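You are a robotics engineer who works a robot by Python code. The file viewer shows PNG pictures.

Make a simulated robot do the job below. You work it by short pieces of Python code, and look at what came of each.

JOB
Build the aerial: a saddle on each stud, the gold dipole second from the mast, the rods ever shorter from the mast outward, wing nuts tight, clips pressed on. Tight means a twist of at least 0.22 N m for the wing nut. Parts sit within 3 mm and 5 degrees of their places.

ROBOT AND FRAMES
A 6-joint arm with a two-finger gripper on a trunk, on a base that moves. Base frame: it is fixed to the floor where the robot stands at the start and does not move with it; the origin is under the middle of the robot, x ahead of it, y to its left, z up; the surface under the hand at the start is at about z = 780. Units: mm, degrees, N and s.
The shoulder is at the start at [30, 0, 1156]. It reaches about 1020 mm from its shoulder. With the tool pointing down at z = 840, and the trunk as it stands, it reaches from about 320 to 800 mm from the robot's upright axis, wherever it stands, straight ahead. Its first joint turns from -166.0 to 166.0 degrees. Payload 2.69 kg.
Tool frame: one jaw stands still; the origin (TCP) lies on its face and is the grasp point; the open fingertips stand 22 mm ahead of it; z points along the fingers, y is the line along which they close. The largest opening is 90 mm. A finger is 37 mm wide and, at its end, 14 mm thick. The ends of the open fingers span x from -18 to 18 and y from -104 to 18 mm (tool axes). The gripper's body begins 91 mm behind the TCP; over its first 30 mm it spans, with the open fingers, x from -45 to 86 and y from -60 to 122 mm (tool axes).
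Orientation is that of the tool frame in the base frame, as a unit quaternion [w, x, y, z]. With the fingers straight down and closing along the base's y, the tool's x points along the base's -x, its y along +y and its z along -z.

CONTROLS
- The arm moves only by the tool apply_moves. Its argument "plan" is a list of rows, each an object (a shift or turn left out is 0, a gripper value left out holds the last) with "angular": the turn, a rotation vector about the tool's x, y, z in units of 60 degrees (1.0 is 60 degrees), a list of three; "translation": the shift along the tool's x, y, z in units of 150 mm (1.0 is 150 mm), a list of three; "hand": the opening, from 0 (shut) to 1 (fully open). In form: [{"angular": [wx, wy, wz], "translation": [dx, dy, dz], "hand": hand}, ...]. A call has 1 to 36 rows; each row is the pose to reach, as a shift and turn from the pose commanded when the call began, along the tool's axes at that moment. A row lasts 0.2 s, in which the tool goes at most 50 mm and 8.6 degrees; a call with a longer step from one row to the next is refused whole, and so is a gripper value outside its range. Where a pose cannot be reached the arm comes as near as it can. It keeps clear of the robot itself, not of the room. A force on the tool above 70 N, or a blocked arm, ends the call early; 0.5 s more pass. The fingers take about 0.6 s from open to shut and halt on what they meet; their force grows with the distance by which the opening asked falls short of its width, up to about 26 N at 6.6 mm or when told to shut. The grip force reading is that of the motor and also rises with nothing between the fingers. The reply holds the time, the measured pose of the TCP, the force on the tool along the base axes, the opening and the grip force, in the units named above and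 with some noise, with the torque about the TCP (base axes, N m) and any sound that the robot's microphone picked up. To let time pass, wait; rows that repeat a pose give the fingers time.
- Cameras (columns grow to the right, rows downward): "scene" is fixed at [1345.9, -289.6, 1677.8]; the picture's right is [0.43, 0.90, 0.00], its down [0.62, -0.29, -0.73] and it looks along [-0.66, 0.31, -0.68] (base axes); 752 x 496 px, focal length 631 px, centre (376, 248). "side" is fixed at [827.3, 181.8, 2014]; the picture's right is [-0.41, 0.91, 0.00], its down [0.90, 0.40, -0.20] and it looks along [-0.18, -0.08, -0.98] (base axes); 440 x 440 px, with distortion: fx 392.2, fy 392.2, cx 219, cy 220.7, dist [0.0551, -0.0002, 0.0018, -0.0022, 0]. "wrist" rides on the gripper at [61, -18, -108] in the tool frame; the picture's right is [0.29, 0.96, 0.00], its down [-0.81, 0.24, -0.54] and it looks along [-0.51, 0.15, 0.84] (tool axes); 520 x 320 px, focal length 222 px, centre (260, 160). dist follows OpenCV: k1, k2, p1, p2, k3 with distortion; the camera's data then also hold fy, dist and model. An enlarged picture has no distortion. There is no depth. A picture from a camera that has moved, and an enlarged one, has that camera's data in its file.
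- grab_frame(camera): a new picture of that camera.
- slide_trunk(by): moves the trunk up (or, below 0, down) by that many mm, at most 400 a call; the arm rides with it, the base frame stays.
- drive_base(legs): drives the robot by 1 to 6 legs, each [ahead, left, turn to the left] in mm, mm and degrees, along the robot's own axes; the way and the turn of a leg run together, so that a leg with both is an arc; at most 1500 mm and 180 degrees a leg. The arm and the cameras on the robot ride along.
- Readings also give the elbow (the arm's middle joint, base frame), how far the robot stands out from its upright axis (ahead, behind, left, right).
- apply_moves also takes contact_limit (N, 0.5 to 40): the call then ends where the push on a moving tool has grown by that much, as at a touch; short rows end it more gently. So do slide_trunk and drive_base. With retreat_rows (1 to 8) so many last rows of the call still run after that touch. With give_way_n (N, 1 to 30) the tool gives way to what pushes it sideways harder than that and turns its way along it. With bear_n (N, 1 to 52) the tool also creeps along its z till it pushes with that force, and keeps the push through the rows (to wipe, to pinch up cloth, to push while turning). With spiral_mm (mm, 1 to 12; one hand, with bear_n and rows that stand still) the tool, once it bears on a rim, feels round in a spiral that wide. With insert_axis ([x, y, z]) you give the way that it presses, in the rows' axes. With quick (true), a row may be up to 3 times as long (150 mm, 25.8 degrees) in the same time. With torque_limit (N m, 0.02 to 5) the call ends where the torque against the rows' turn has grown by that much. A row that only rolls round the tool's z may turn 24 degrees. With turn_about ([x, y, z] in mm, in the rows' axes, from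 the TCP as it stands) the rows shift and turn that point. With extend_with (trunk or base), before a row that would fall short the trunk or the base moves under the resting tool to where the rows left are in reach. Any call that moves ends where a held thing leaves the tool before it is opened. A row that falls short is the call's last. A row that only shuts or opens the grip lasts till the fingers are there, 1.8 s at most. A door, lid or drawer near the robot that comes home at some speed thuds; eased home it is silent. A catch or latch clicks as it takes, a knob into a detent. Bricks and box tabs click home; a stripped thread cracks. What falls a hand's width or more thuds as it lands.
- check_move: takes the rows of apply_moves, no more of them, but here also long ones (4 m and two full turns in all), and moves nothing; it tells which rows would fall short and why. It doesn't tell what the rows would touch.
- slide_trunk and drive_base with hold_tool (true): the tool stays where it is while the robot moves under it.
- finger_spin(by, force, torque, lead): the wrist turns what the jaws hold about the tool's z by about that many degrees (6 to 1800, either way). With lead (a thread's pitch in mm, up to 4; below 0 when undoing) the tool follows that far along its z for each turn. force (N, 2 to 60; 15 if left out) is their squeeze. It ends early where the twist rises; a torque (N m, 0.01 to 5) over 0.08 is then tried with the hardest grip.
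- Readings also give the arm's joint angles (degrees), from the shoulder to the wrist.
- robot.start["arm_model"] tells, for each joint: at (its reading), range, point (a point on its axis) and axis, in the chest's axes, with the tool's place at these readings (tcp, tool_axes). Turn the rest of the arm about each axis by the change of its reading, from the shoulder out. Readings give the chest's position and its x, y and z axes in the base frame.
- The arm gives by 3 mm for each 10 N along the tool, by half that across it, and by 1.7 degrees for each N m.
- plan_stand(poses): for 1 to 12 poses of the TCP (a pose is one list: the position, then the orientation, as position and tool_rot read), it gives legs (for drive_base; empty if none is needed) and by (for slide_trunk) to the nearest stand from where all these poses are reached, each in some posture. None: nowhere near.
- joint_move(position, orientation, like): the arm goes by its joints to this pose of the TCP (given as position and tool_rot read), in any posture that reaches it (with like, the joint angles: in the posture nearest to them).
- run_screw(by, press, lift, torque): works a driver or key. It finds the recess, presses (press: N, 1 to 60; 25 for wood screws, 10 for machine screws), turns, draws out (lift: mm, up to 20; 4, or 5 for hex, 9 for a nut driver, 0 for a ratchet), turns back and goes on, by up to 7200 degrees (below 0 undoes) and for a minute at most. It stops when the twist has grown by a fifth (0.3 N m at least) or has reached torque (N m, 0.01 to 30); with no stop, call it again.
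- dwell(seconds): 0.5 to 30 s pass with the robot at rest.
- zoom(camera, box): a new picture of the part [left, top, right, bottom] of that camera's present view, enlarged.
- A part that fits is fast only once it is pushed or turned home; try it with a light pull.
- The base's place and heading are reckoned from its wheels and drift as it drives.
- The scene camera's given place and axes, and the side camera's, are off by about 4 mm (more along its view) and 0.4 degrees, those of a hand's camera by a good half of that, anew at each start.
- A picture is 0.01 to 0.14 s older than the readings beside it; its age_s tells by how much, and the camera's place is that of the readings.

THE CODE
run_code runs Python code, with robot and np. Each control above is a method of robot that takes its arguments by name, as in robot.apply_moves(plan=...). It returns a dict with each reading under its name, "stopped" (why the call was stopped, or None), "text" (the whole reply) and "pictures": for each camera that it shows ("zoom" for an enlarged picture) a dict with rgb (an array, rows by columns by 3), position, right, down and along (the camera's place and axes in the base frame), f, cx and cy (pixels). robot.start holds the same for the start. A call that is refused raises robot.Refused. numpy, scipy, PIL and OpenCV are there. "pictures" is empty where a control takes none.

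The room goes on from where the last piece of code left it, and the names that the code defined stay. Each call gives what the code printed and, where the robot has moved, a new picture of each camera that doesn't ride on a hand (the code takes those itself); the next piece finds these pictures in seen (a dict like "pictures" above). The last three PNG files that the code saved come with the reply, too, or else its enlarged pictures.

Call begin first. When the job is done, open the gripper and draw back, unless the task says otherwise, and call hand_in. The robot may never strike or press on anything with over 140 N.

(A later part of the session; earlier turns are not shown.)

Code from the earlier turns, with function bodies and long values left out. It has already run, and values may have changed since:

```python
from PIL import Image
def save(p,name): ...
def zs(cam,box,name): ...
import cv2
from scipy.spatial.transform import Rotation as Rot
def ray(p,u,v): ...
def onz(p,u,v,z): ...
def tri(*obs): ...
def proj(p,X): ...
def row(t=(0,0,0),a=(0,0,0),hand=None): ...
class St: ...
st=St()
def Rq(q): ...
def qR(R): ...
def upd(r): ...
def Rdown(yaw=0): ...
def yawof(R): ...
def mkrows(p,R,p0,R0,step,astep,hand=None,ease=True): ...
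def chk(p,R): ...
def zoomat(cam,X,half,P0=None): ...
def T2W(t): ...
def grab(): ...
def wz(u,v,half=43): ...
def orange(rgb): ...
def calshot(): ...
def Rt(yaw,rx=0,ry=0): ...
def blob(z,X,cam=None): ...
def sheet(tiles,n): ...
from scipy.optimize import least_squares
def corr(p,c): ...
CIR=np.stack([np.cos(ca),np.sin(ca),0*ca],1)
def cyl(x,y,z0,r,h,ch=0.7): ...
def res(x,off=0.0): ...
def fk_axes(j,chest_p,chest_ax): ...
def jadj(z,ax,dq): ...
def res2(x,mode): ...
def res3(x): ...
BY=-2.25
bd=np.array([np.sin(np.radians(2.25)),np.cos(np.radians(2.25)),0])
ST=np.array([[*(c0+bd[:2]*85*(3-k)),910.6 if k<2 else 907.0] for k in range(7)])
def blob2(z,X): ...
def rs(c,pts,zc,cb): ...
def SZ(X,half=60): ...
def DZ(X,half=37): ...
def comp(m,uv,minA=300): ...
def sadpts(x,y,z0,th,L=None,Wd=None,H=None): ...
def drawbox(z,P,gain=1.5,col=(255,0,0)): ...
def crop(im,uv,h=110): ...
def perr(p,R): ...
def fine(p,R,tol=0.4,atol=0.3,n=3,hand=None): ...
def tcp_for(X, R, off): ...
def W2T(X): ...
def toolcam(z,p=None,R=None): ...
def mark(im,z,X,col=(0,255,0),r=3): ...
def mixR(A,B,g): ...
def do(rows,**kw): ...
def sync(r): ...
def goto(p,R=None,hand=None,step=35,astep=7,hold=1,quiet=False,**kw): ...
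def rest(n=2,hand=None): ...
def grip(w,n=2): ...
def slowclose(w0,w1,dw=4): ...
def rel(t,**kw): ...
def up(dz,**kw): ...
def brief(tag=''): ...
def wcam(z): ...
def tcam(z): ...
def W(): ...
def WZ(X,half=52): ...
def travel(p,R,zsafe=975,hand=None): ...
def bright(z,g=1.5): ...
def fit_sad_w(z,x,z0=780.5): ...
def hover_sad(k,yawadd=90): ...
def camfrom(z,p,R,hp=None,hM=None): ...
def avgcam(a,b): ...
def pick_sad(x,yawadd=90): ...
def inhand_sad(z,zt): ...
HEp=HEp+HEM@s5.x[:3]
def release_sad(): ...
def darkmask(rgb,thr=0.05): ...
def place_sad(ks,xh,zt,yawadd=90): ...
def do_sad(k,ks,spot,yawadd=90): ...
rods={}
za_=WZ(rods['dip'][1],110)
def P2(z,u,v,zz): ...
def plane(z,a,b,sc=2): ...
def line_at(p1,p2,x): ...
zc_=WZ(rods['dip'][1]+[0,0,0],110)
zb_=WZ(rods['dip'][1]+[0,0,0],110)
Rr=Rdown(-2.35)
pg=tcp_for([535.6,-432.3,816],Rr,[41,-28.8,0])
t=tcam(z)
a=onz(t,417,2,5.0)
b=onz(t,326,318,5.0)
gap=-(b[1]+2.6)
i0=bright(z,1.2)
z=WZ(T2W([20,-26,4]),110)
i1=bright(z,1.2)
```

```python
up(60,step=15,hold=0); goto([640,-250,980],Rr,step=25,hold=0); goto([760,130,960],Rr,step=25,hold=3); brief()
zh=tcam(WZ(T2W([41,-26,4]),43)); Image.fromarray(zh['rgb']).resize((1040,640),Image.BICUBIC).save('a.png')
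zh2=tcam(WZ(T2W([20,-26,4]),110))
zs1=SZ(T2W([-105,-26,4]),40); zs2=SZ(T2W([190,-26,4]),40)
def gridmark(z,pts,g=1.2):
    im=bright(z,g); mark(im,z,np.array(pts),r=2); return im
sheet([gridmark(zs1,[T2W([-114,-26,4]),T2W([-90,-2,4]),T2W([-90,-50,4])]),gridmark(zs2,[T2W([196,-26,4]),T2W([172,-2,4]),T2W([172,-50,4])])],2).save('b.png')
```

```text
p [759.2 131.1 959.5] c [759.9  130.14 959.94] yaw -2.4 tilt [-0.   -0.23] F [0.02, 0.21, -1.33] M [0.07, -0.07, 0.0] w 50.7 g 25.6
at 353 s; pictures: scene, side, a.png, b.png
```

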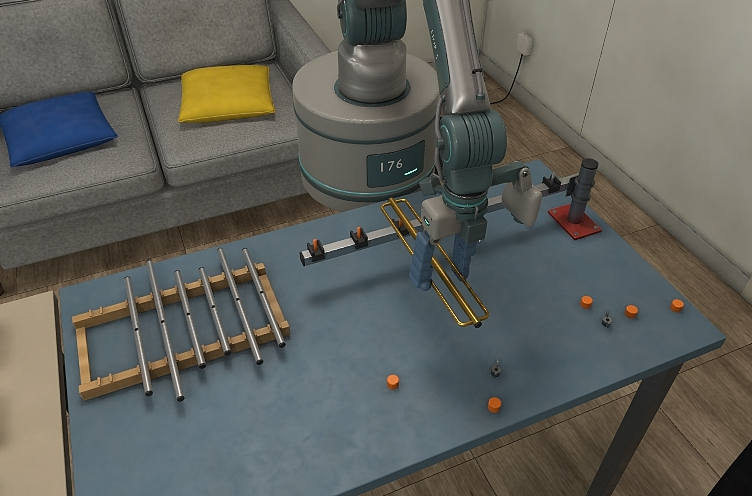

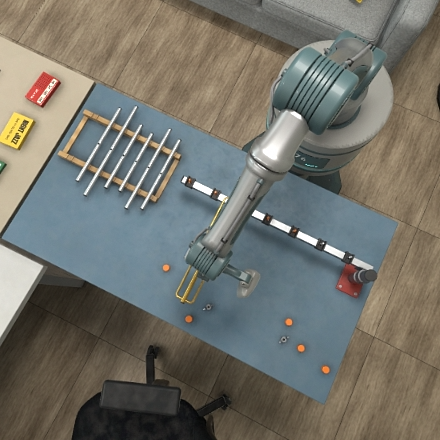

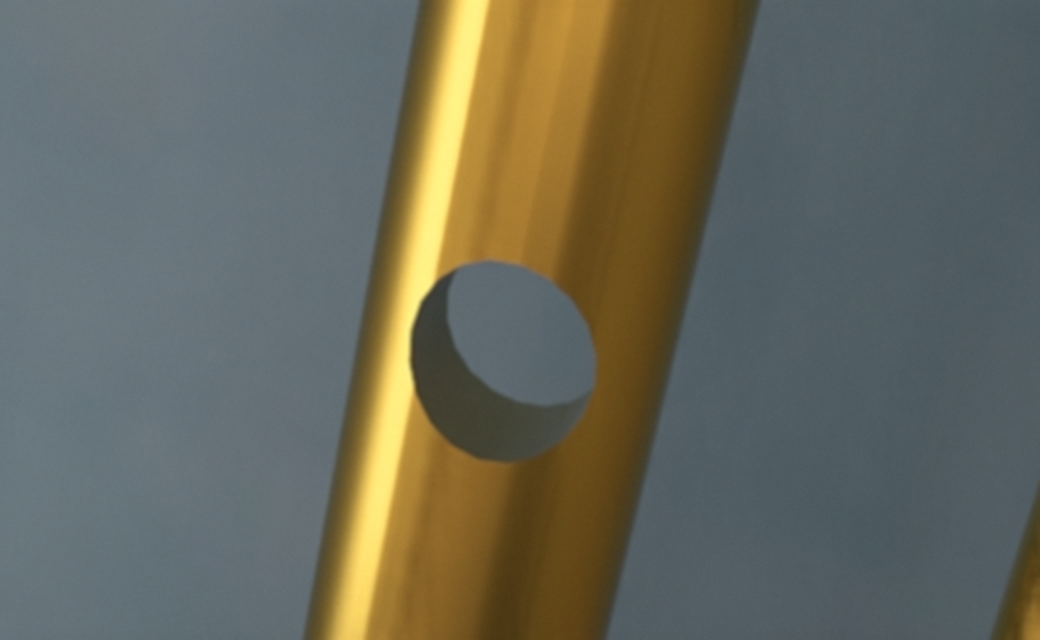

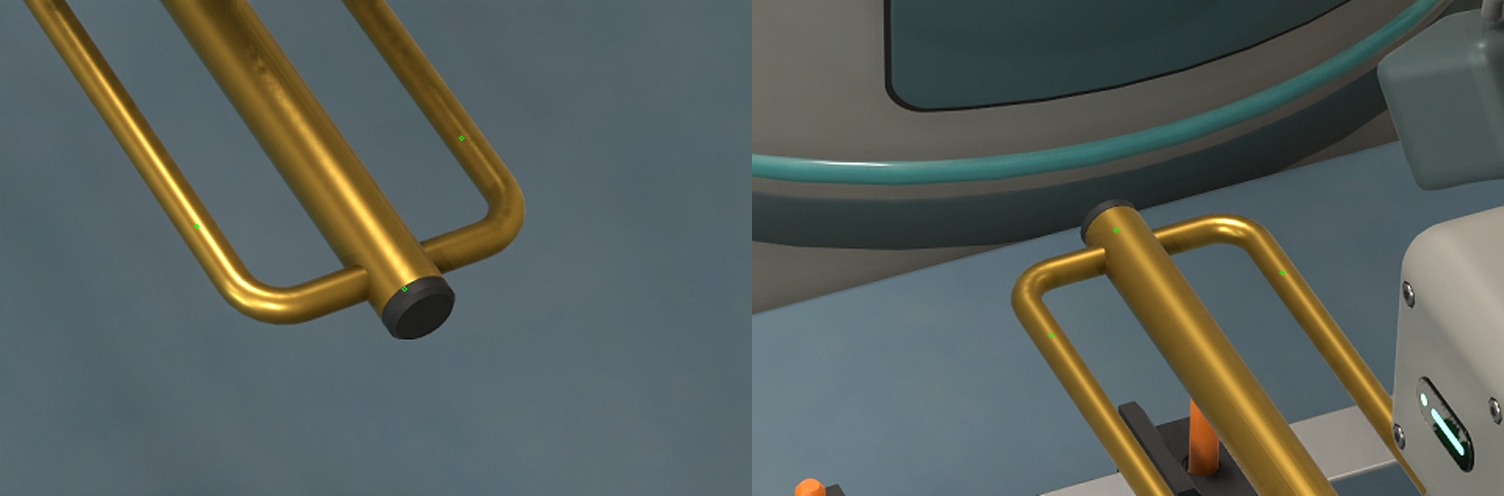

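```python
from scipy.ndimage import map_coordinates, gaussian_filter
def rodR(x): return Rot.from_euler('xyz',[x[3],x[4],x[5]],degrees=True)  # roll about x, pitch, yaw
def rod_curves(z,x,rh=3.5,RR=6.0,span=10,mask=None):
    Rm=rodR(x); c=np.array(x[:3]); t=np.linspace(0,2*np.pi,40,endpoint=False)
    top=np.stack([rh*np.cos(t),rh*np.sin(t),-np.sqrt(RR**2-(rh*np.sin(t))**2)],1); bot=top*[1,1,-1]
    o=Rm.inv().apply(z['position']-c); d=np.hypot(o[1],o[2]); a0=np.arctan2(o[2],o[1]); da=np.arccos(RR/d)
    s=np.linspace(-span,span,14)
    sil=[np.stack([s,0*s+RR*np.cos(a0+k*da),0*s+RR*np.sin(a0+k*da)],1) for k in (1,-1)]
    return [proj(z,Rm.apply(P)+c) for P in (top,bot,sil[0],sil[1])]
def normals(uv,closed):
    tg=(np.roll(uv,-1,0)-np.roll(uv,1,0)) if closed else np.gradient(uv,axis=0)
    tg/=np.linalg.norm(tg,axis=1)[:,None]; return np.stack([-tg[:,1],tg[:,0]],1)
def edge_search(G,uv,nr,k):
    s=np.arange(-k,k+0.01,0.5)
    P=uv[:,None,:]+nr[:,None,:]*s[None,:,None]
    prof=np.stack([map_coordinates(G[...,c],[P[...,1],P[...,0]],order=1,mode='nearest') for c in range(3)],-1)
    g=np.linalg.norm(np.gradient(prof,axis=1),axis=2)
    g=g*np.exp(-(s/(1.5*k))**2)
    i=g.argmax(1); return uv+nr*s[i][:,None], g.max(1)
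def fit_rod(z,x0,rh=3.5,prior=(50,50,0.7,20,0.3,0.5),fit_rh=False,span=9):
    G=np.stack([gaussian_filter(np.log(z['rgb'][...,c].astype(float)+15),1.0) for c in range(3)],-1)
    x=np.r_[np.array(x0,float),rh]; xp=x.copy(); pr=np.r_[prior,0.5 if fit_rh else 1e-3]
    for k in (12,8,5,3,2.5):
        C=rod_curves(z,x,x[6],span=span); data=[]
        for j,uv in enumerate(C):
            nr=normals(uv,j<2); q,g=edge_search(G,uv,nr,k)
            ok=(q[:,0]>2)&(q[:,0]<517)&(q[:,1]>2)&(q[:,1]<317)&(g>0.008)
            if j==1:
                poly=C[0].astype(np.float32); ok&=np.array([cv2.pointPolygonTest(poly,(float(a),float(b)),True)>k*0.7+1 for a,b in uv])
            data.append((q,nr,ok))
        def f(x):
            C=rod_curves(z,x,x[6],span=span)
            return np.concatenate([(((uv-q)*nr).sum(1))[ok] for uv,(q,nr,ok) in zip(C,data)]+[(x-xp)/pr*1.0])
        s=least_squares(f,x,loss='soft_l1',f_scale=0.7); x=s.x
    im=bright(z,1.3)
    for j,uv in enumerate(rod_curves(z,x,x[6],span=span)):
        for p_,ok in zip(uv,data[j][2]):
            if ok: cv2.circle(im,tuple(np.round(p_*16).astype(int).tolist()),16,(255,0,0),-1,cv2.LINE_AA,4)
    return x,np.median(abs(s.fun)),im,[int(d[2].sum()) for d in data]
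X=onz(zh,252,181,-1.5); print(X)
x,e,im,n=fit_rod(zh,[X[0],X[1]+0.3,4,3,0,0],fit_rh=True,prior=(50,50,3,20,1,1)); print(x,e,n)
Image.fromarray(im).resize((1040,640)).save('a.png')
T=lambda z: toolcam(z)
print('far end',line_at(plane(zh,(588,0),(456,639)),plane(T(zs1),(204,0),(395,260),1),-100))
print('near end',line_at(plane(zh,(588,0),(456,639)),plane(T(zs2),(372,240),(543,490),1),150))
```

```text
[ 40.37 -25.87  -1.5 ]
[ 40.06 -26.08   5.82  -0.4    0.16  -0.1    3.53] 0.05152428385344081 [40, 17, 14, 14]
far end [-100.    -24.8     3.68]
near end [150.   -26.71   2.65]
at 353 s; pictures: a.png
```

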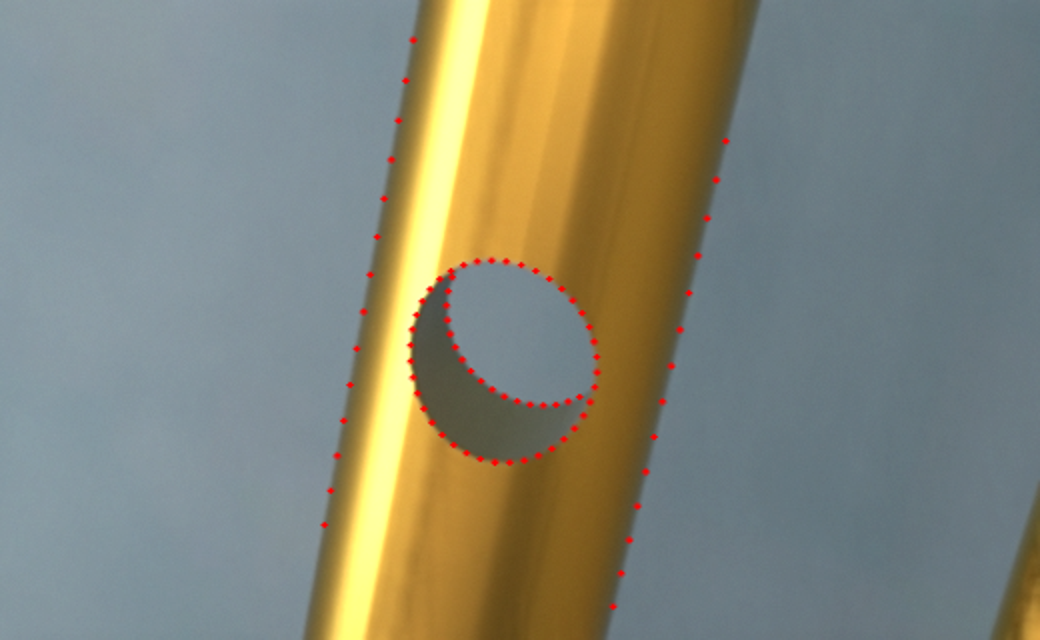

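```python
ST[:2,2]=911.6; ST[2:,2]=908.0
xr=np.array([40.3,-26.0,4.3,-0.4,0.2,-0.1])
Rb=Rdown(BY)
def rodpose(xr,X):   # tool pose that puts the rod level, along bn, hole upright, its centre at X
    R=Rb*rodR(xr).inv(); return tcp_for(X,R,xr[:3]),R
p,R=rodpose(xr,ST[1]+[0,0,6+8]-bd*13)
goto(p+[100,0,45],R,step=25,hold=0); goto(p+[0,0,45],R,step=20,hold=0); goto(p,R,step=10,hold=3); brief()
zst=WZ(ST[1],43); im=bright(zst,1.3); mark(im,zst,[ST[1]],r=2); Image.fromarray(im).resize((1040,640),Image.BICUBIC).save('a.png')
```

```text
p [609.5 402.5 929.3] c [608.71 402.28 929.79] yaw -2.4 tilt [ 0.1  -0.46] F [-0.25, -0.34, -1.62] M [0.01, -0.06, -0.02] w 50.7 g 25.2
at 360 s; pictures: scene, side, a.png
```

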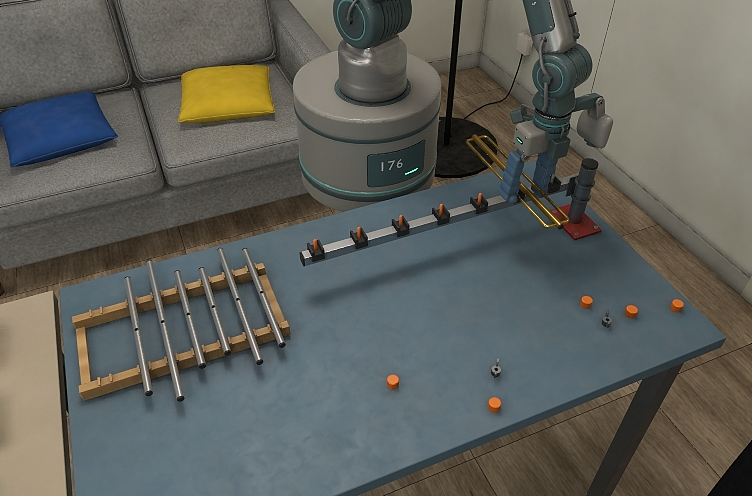

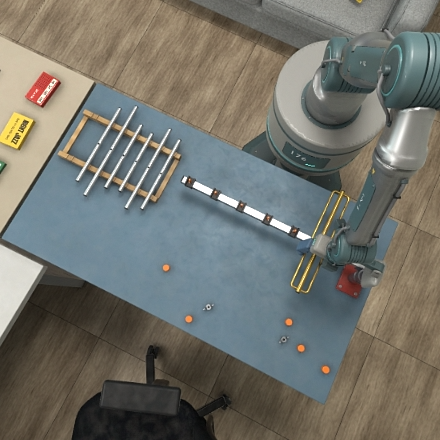

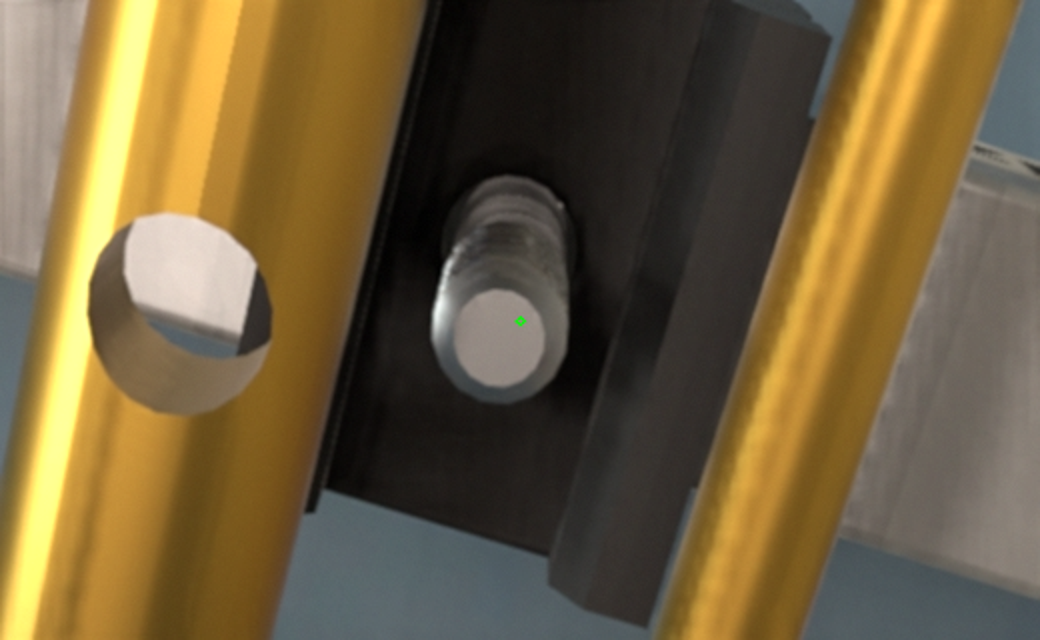

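```python
def find_stud(z,X,rng=3.0,r1=1.95,r2=3.0,dz=2.2):
    G=np.stack([gaussian_filter(np.log(z['rgb'][...,c].astype(float)+15),1.2) for c in range(3)],-1)
    gy,gx=np.gradient(G,axis=(0,1)); cc=CIR[::3]
    def score(dx,dy):
        s=0
        for r_,d_,w_ in ((r1,0,1.0),(r2,dz,0.6)):
            uv=proj(z,X+[dx,dy,-d_]+cc*r_); nr=normals(uv,True)
            g=np.stack([map_coordinates(gx[...,c],[uv[:,1],uv[:,0]],order=1)*nr[:,0]+map_coordinates(gy[...,c],[uv[:,1],uv[:,0]],order=1)*nr[:,1] for c in range(3)],1)
            s+=w_*np.sqrt(np.linalg.norm(g,axis=1)).mean()
        return s
    g=np.arange(-rng,rng+.01,0.15); b=max(((score(a,b),a,b) for a in g for b in g))
    g=np.arange(-.15,.16,0.05); b=max(((score(b[1]+a,b[2]+c),b[1]+a,b[2]+c) for a in g for c in g))
    Y=X+[b[1],b[2],0]; im=bright(z,1.3); mark(im,z,Y+CIR[::6]*r1,(255,0,0),1); mark(im,z,Y+CIR[::6]*r2-[0,0,dz],(0,255,0),1)
    return Y,im
Y,im0=find_stud(zst,ST[1]); print(Y,onz(zst,249.5,169,911.6))
def lower_rod(xr,Y,limit=5):
    Yc=st.cp+st.cR.apply(W2T(Y))   # in the commanded frame
    p,R=rodpose(xr,Yc+[0,0,6+2.5]); goto(p,R,step=5,hold=2); brief('above')
    z=WZ(Y,43); im1=bright(z,1.3); mark(im1,z,[Y],r=2)
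    zseat=891+xr[2]
    r=goto([p[0],p[1],zseat-4],R,step=1.5,hold=1,contact_limit=limit,quiet=True); brief('down'); print('zseat',zseat)
    z=WZ(Y-[0,0,10],60); return p,R,[im1,bright(z,1.3)]
p,R,ims=lower_rod(xr,Y); sheet([im0]+ims,2).save('a.png'); save(SZ(ST[1]-[0,0,15],50),'b.png')
```

```text
[568.74 390.13 911.6 ] [568.73 390.18 911.6 ]
above p [610.1 415.2 923.7] c [609.8  414.49 924.43] yaw -2.4 tilt [ 0.1  -0.46] F [-0.56, 0.01, -1.59] M [0.05, -0.04, -0.02] w 50.7 g 25.6 
down p [611.6 415.6 904.9] c [609.78 414.43 904.91] yaw -2.4 tilt [ 0.1  -0.46] F [-0.4, 0.5, -1.8] M [0.0, -0.07, -0.03] w 50.7 g 25.4 STOP
zseat 895.3
at 365 s; pictures: scene, side, a.png, b.png
```

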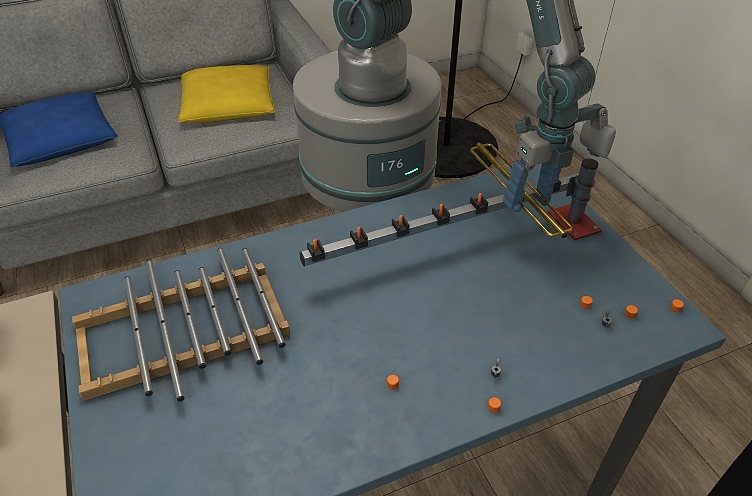

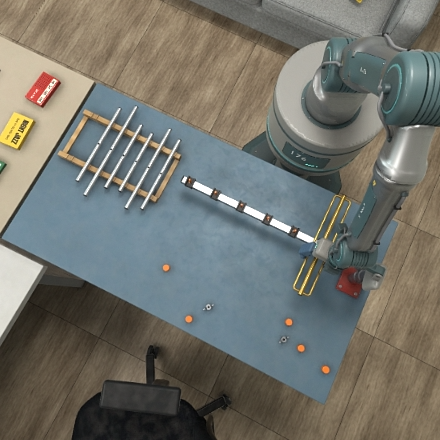

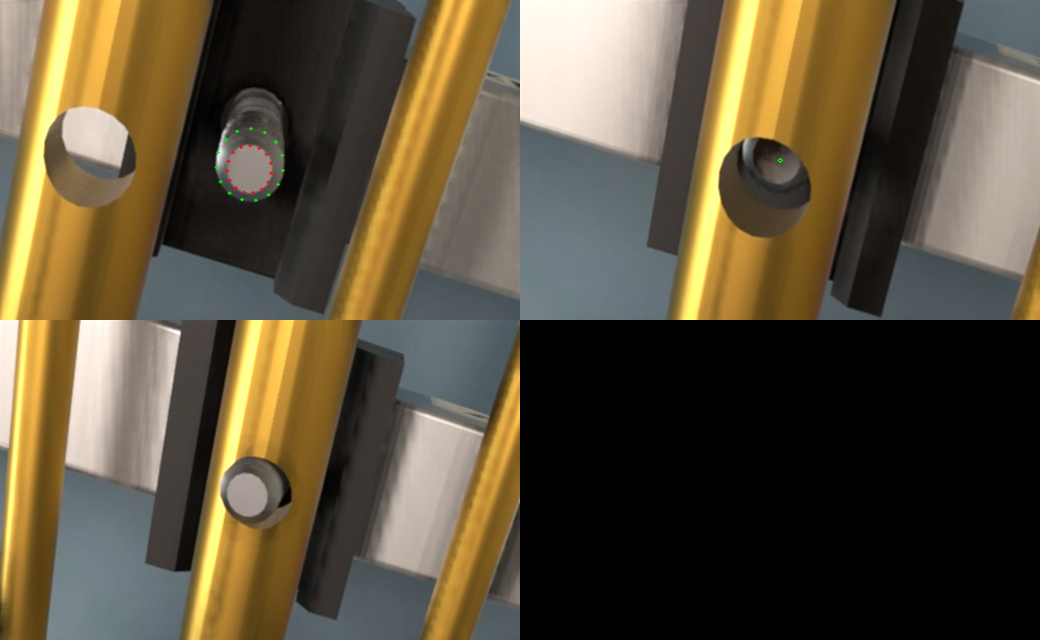

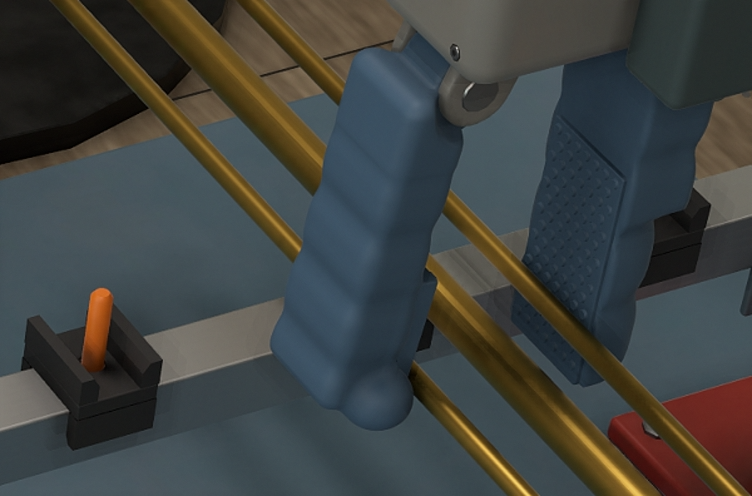

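```python
z=WZ(ST[1],43); Y,im=find_stud(z,ST[1]); print(W2T(Y),xr[:3]); Image.fromarray(im).resize((1040,640)).save('a.png')
d=W2T(Y)-xr[:3]; d[2]=-1.5; print(d)
rel(d,hold=2); brief()
r=goto([st.cp[0],st.cp[1],891],st.cR,step=1.5,hold=1,contact_limit=8,quiet=True); brief('down')
save(WZ(Y-[0,0,10],60),'b.png')
```

```text
[ 40.78 -26.63  -6.62] [ 40.3 -26.    4.3]
[ 0.48 -0.63 -1.5 ]
 p [609.6 415.2 906.7] c [609.38 414.29 906.51] yaw -2.4 tilt [ 0.1  -0.46] F [-0.43, 0.28, -1.41] M [0.01, -0.07, -0.02] w 50.7 g 25.1 
down p [610.5 414.7 894.8] c [609.38 414.29 894.8 ] yaw -2.6 tilt [-0.25 -0.8 ] F [-0.2, -0.5, 0.2] M [0.01, -0.04, -0.01] w 50.7 g 25.7 STOP
at 369 s; pictures: scene, side, a.png, b.png
```

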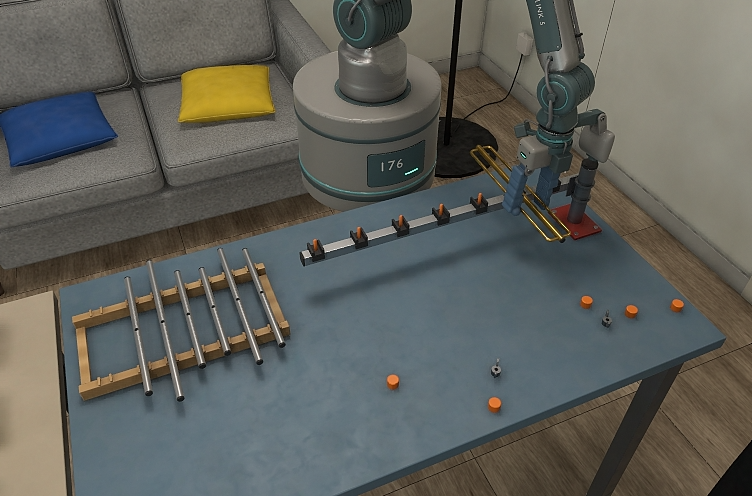

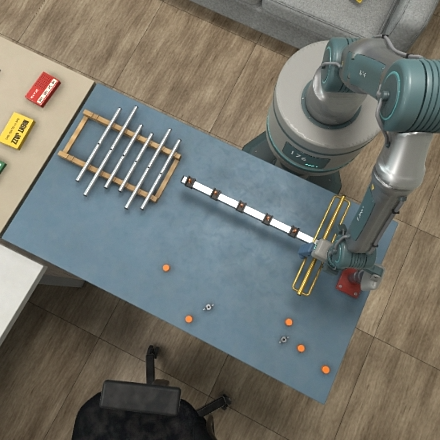

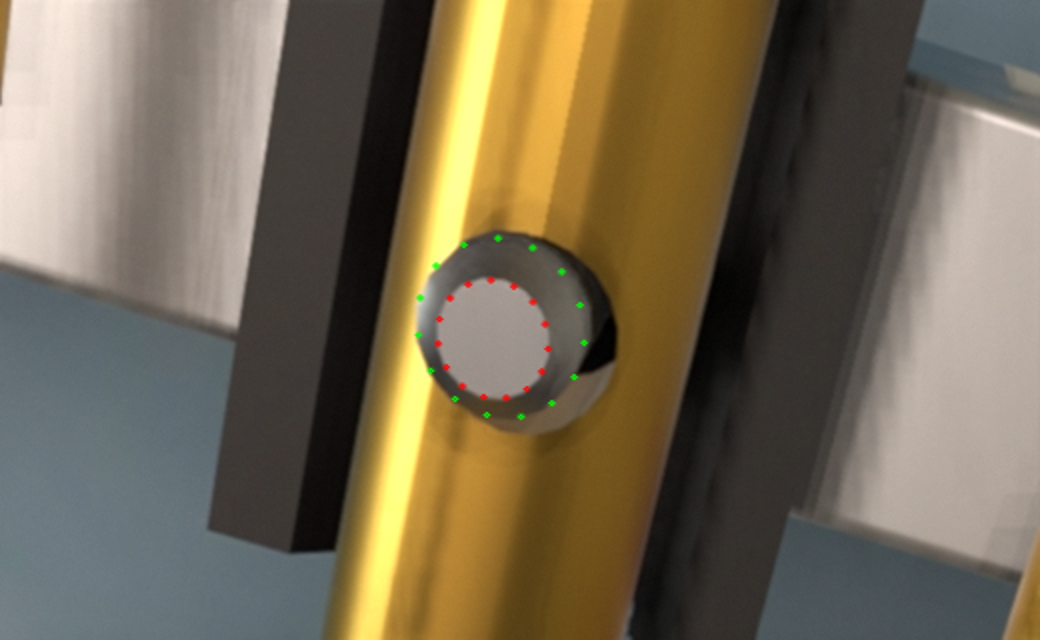

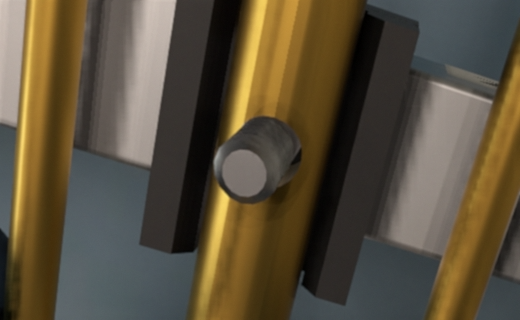

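```python
grip(62); rel([0,3,0]); brief(); up(60,step=8,hold=0); goto([640,330,1000],Rb,hold=1)
save(SZ(ST[1]-[0,0,20],90),'a.png')
for k_ in ['R1','R2','R3','R4','R5','R6']: print(k_,rods[k_][1])
```

```text
p [609.3 418.4 894.5] c [609.44 417.66 894.69] yaw -2.6 tilt [-0.25 -0.8 ] F [0.2, -0.3, 0.3] M [0.03, -0.02, 0.0] w 62.0 g 0.1 
R1 [ 539.69 -367.48  815.5 ]
R2 [ 541.85 -322.51  815.98]
R3 [ 543.39 -277.99  816.21]
R4 [ 544.54 -233.39  815.45]
R5 [ 546.93 -188.31  816.04]
R6 [ 547.91 -143.6   815.9 ]
at 374 s; pictures: scene, side, a.png
```

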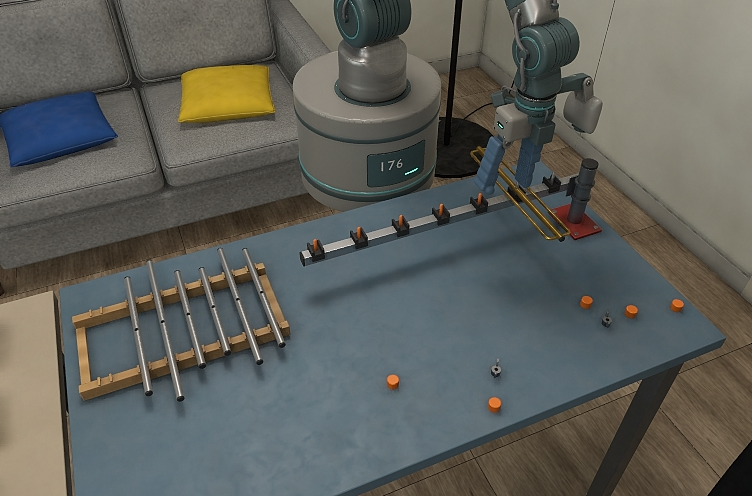

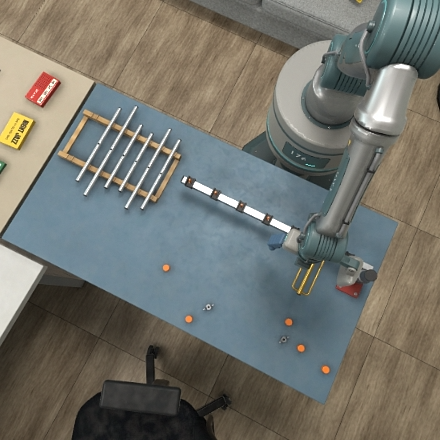

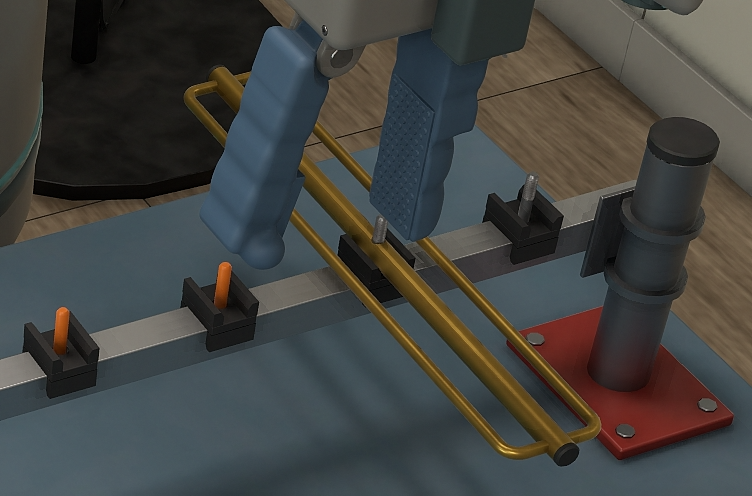

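```python
def fit_rod_world(z,X,roll0=0):
    # fit in a frame with the tool's level axes, so that the same model serves
    q=toolcam(z,np.zeros(3),Rr); Xt=Rr.inv().apply(X)
    best=None
    G=None
    for dx in (-1,0,1):
        for dy in (-1,0,1):
            x,e,im,n=fit_rod(q,[Xt[0]+dx*1.3,Xt[1]+dy*1.3,Xt[2],roll0,0,0],prior=(50,50,0.3,20,0.2,0.5))
            sc=e+0.02*(40-n[0])
            if best is None or sc<best[0]: best=(sc,x,e,im,n)
    sc,x,e,im,n=best
    return Rr.apply(x[:3]),x[3:6],e,im,n
def hover_rod(k,OFF=41):
    X=rods[k][1]*[1,1,0]+[-1.2,-2,812]
    pg=tcp_for(X+[0,0,5.5],Rr,[OFF,-7.5,0])
    travel(pg+[0,0,32],Rr,hand=21/90,zsafe=965); brief('hover')
    z=WZ(X+[0,0,5],43); Y,a,e,im,n=fit_rod_world(z,X); print(k,X,Y,a,e,n)
    return Y,a,im
Y,a,im=hover_rod('R1'); Image.fromarray(im).resize((1040,640)).save('a.png')
```

```text
hover p [ 580.4 -363.   848.4] c [ 579.86 -363.57  849.34] yaw -2.4 tilt [-0.12 -0.11] F [0.17, 0.1, -0.56] M [0.0, 0.02, -0.01] w 20.8 g 0.1 
R1 [ 538.49 -369.48  812.  ] [ 538.73 -369.21  809.38] [ 0.23 -0.02 -0.07] 0.44298584681438713 [40, 16, 14, 14]
at 380 s; pictures: scene, side, a.png
```

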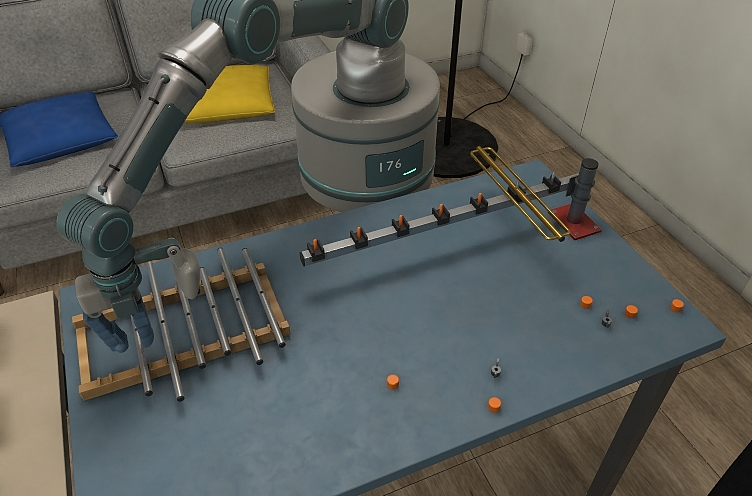

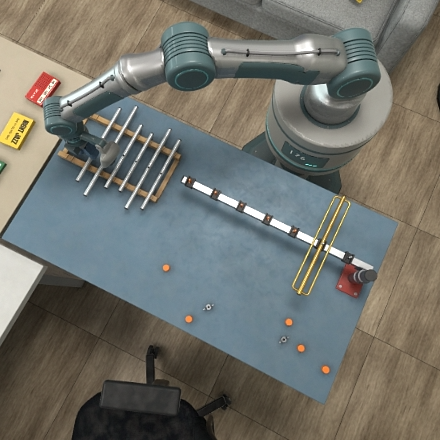

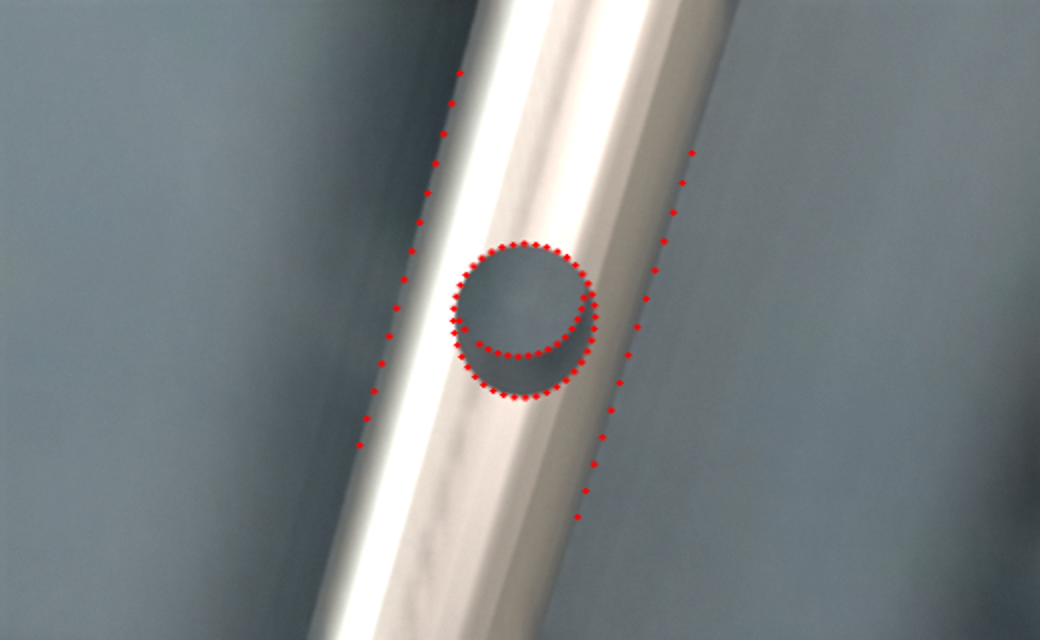

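```python
def grip_rod(Y,OFF=41):
    pg=tcp_for([Y[0],Y[1],816.5],Rr,[OFF,-8,0])
    goto(pg+[0,0,26],Rr,hold=0)
    r=goto(pg,Rr,step=4,hold=2,contact_limit=4); brief('low')
    if r['stopped']: raise RuntimeError('touch')
    z=WZ([Y[0],Y[1],816],43); Y2,a,e,im0,n=fit_rod_world(z,np.array([Y[0],Y[1],811.])); t=W2T(Y2); print('rod in tool',t,a,e,n)
    gap=-t[1]-6
    if not -0.5<gap<5: Image.fromarray(im0).save('a.png'); raise RuntimeError('gap')
    rel([0,-(gap-0.2),0],hold=1)
    slowclose(21,4,dw=3.1); brief('gripped')
    r=up(22,step=3,hold=3,contact_limit=6); brief('lifted')
    z=tcam(WZ(T2W([t[0],-6,1]),43)); x,e,im1,n=fit_rod(z,[t[0],-6,t[2],0,0,0],prior=(50,50,0.7,20,0.7,0.7)); print('in hand',x,e,n)
    return x,[im0,im1]
xr,ims=grip_rod(Y); sheet(ims+[bright(WZ(T2W([15,-6,5]),110),1.2)],2).save('a.png'); save(SZ(T2W([20,-6,5]),100),'b.png')
```

```text
low p [ 580.5 -363.1  818.2] c [ 580.08 -362.92  816.7 ] yaw -2.4 tilt [-0.12 -0.11] F [-0.11, -0.1, 0.04] M [-0.01, -0.01, 0.01] w 20.8 g 0.0 
rod in tool [41.4  -7.81  7.51] [ 0.3  -0.01  0.39] 0.3831218929648402 [40, 16, 14, 13]
gripped p [ 579.  -364.6  817.1] c [ 579.87 -364.49  816.7 ] yaw -2.4 tilt [-0.23  0.  ] F [-0.2, -0.02, 0.25] M [0.0, 0.09, -0.01] w 10.9 g 21.4 
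lifted p [ 579.6 -364.   838.5] c [ 579.84 -364.43  838.68] yaw -2.4 tilt [-0.11  0.12] F [-0.18, 0.14, 0.08] M [-0.07, -0.04, -0.01] w 10.9 g 21.6 
in hand [40.94 -4.97  9.26  1.11 -0.15  0.09  3.5 ] 0.4699281091969633 [40, 16, 14, 14]
at 388 s; pictures: scene, side, a.png, b.png
```

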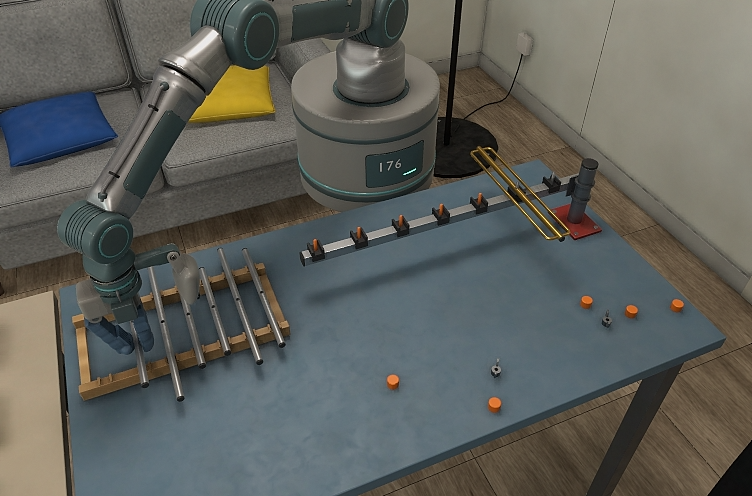

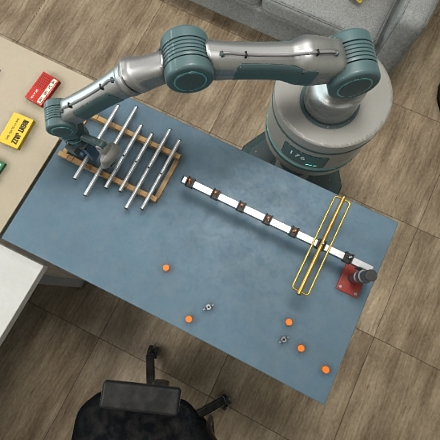

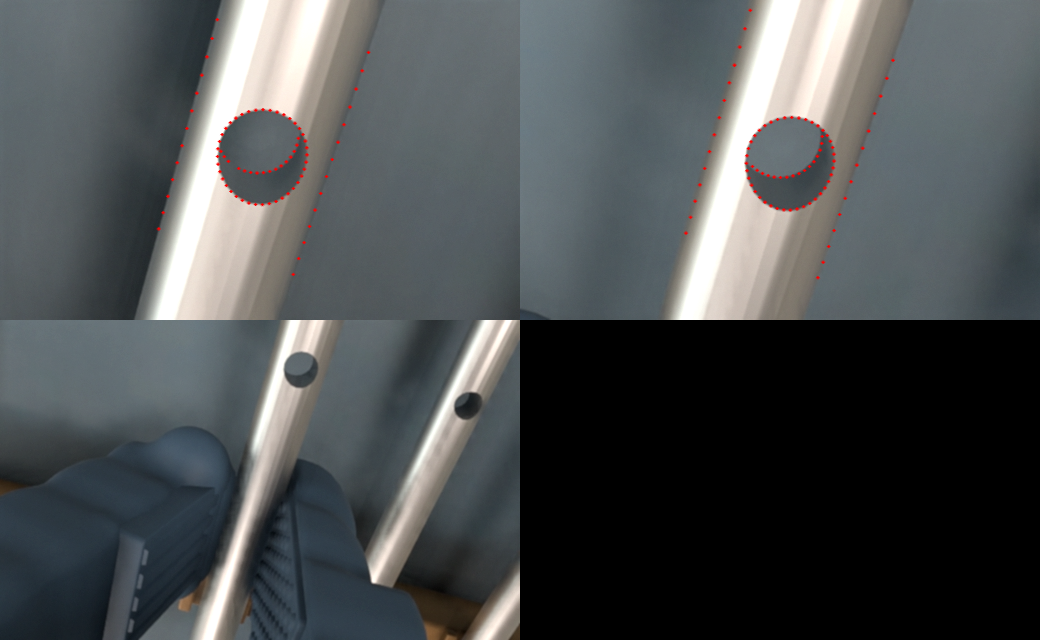

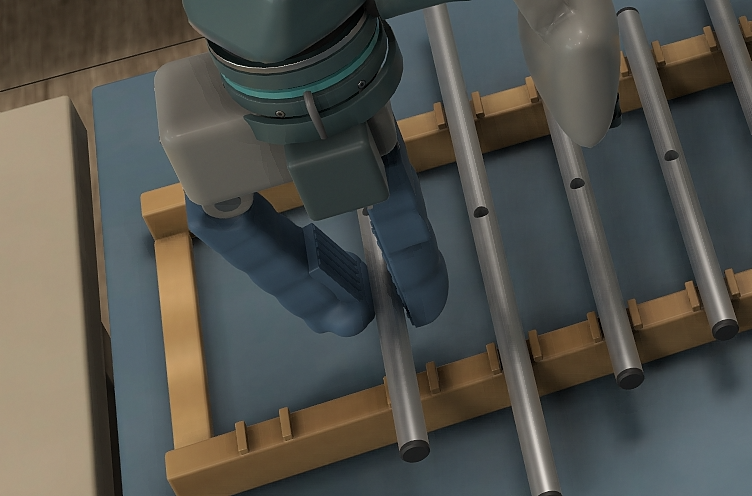

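```python
def fixz(x,zt):
    x=np.array(x[:6]); x[:3]=HEp+(x[:3]-HEp)*(zt-HEp[2])/(x[2]-HEp[2]); return x
def carry_rod(xr,ks,zt=5.8):
    grip(0)
    p,R=rodpose(fixz(xr,zt),ST[ks]+[0,0,6+8]-bd*13)
    goto([st.cp[0],st.cp[1],965],Rr,step=15,hold=0); goto([p[0],p[1],965],R,step=25,hold=0); goto(p,R,step=10,hold=3); brief('aside')
    z=tcam(WZ(T2W(xr[:3]-[0,0,5]),43)); x,e,im0,n=fit_rod(z,xr[:6],prior=(50,50,0.7,20,0.7,0.7)); print('in hand',x,e,n)
    Y,im1=find_stud(WZ(ST[ks],43),ST[ks]); print('stud',Y-ST[ks])
    return fixz(x,zt),Y,[im0,im1]
xr2,Y,ims=carry_rod(xr,3); print(xr2); sheet(ims,2).save('a.png')
zs1=SZ(T2W([41.5-138,-5.4,5.8]),30); zs2=SZ(T2W([41.5+138,-5.4,5.8]),30)
sheet([gridmark(zs1,[T2W(xr2[:3]+rodR(xr2).apply([-138,0,0]))]),gridmark(zs2,[T2W(xr2[:3]+rodR(xr2).apply([138,0,0]))])],2).save('b.png')
```

```text
aside p [601.7 213.1 929.6] c [602.23 211.87 928.01] yaw -2.2 tilt [-0.21  1.15] F [0.08, -0.48, -0.25] M [0.0, -0.02, 0.0] w 10.9 g 22.0 
in hand [41.32 -5.34  6.96  2.44  0.47  0.05  3.5 ] 0.4762913927730371 [39, 16, 14, 14]
stud [1.   0.05 0.  ]
[41.52 -5.47  5.8   2.44  0.47  0.05]
at 399 s; pictures: scene, side, a.png, b.png
```

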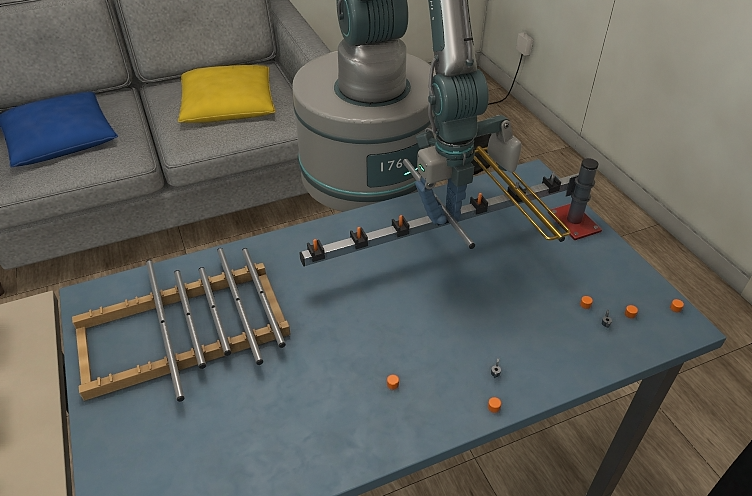

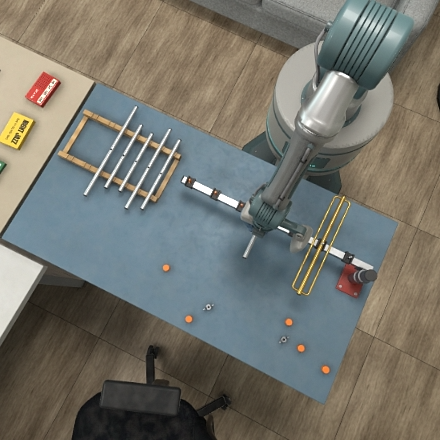

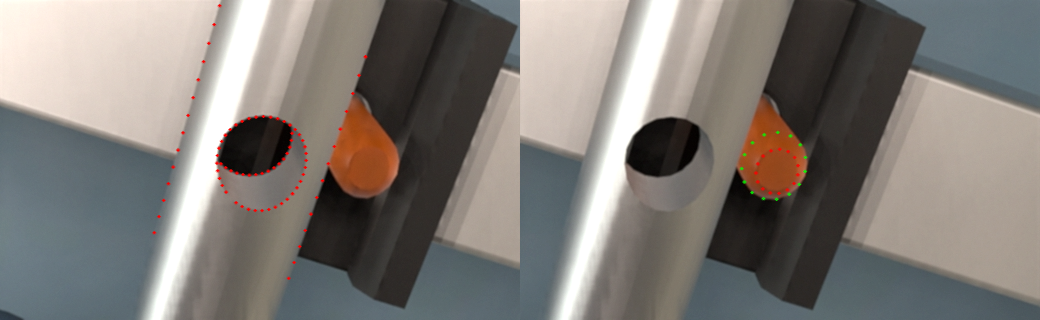

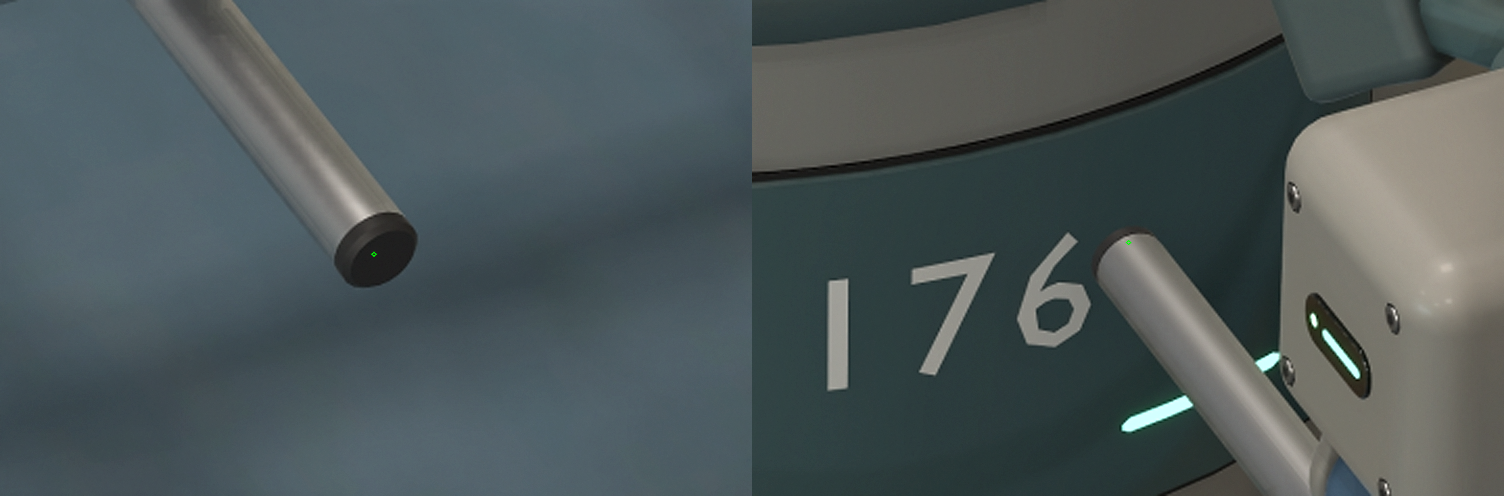

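```python
xr2[4]=0.1
p,R,ims=lower_rod(xr2,Y); sheet(ims,2).save('a.png'); save(SZ(ST[3]-[0,0,15],50),'b.png')
```

```text
above p [602.9 224.5 922.7] c [603.89 224.22 922.03] yaw -2.1 tilt [0.39 2.63] F [0.0, 0.29, -0.62] M [0.02, -0.04, -0.02] w 10.9 g 21.7 
down p [603.1 225.3 897.8] c [604.   224.19 897.81] yaw -2.2 tilt [0.05 2.4 ] F [-1.3, 0.4, -0.3] M [0.02, 0.02, 0.01] w 10.9 g 21.7 STOP
zseat 896.8
at 404 s; pictures: scene, side, a.png, b.png
```

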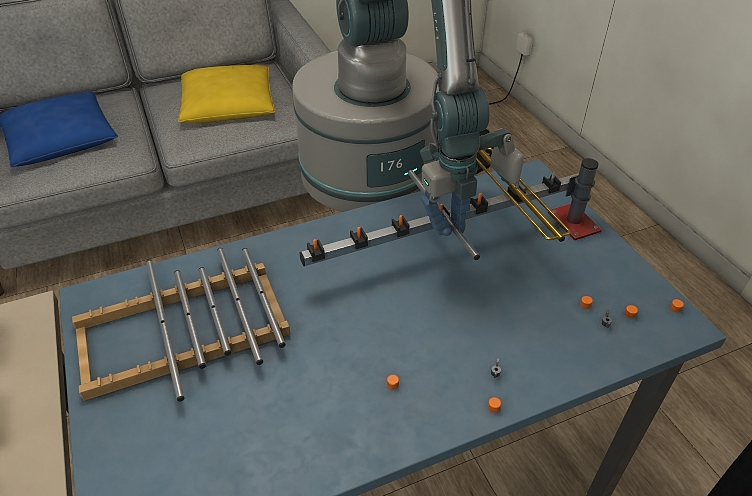

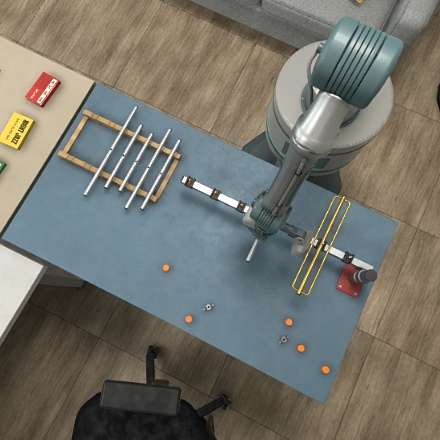

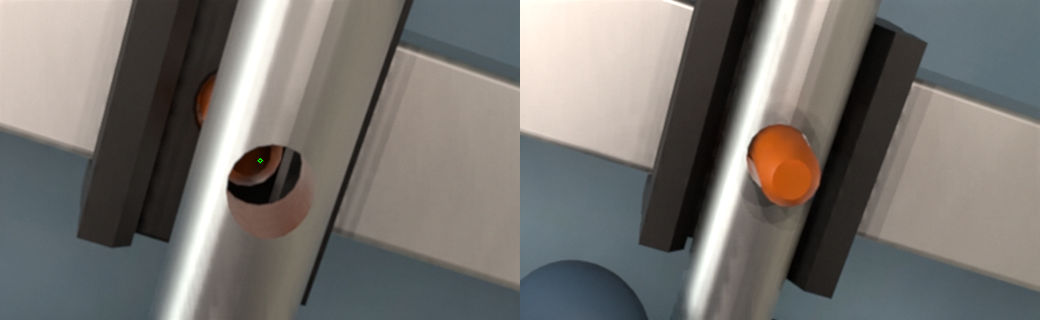

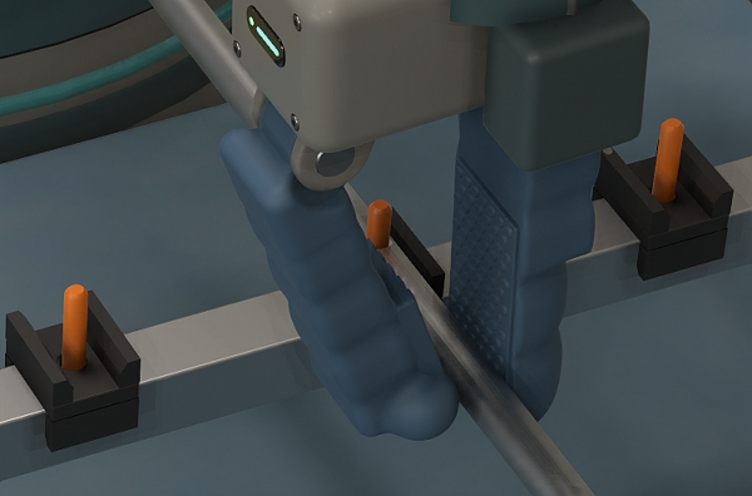

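```python
def release_rod():
    grip(22); rel([0,3,0]); up(45,step=8,hold=0); goto([st.cp[0],st.cp[1],975],Rr,hold=0)
release_rod()
Y,a,im=hover_rod('R2')
save(SZ(ST[3]-[0,0,15],50),'b.png')
xr,ims=grip_rod(Y); sheet([im]+ims,2).save('a.png')
```

```text
hover p [ 582.  -320.9  848.6] c [ 581.93 -319.01  849.37] yaw -2.4 tilt [-0.11  0.12] F [-0.02, -0.21, -0.73] M [-0.01, 0.01, 0.0] w 20.9 g 0.1 
R2 [ 540.65 -324.51  812.  ] [ 540.33 -323.5   810.56] [ 0.08  0.03 -0.11] 0.46595082799013743 [40, 16, 14, 14]
low p [ 581.3 -316.8  816.1] c [ 581.58 -317.14  816.45] yaw -2.4 tilt [-0.11  0.12] F [0.5, -0.1, -0.1] M [-0.02, -0.02, 0.0] w 20.9 g 0.1 
rod in tool [40.92 -7.28  5.55] [2.28 0.3  0.2 ] 0.10296975983282591 [23, 8, 0, 14]
gripped p [ 580.8 -318.2  818. ] c [ 581.54 -318.22  816.45] yaw -2.5 tilt [0.01 0.23] F [-0.01, -0.12, 0.19] M [0.03, 0.0, -0.02] w 10.8 g 21.1 
lifted p [ 580.4 -316.9  838.1] c [ 581.4  -318.06  838.41] yaw -2.5 tilt [0.01 0.23] F [0.01, 0.2, -0.1] M [-0.02, -0.03, 0.01] w 10.8 g 21.4 
in hand [40.36 -5.05  7.63  0.41  0.15  0.12  3.5 ] 0.506135401691387 [40, 16, 14, 14]
at 422 s; pictures: scene, side, b.png, a.png
```

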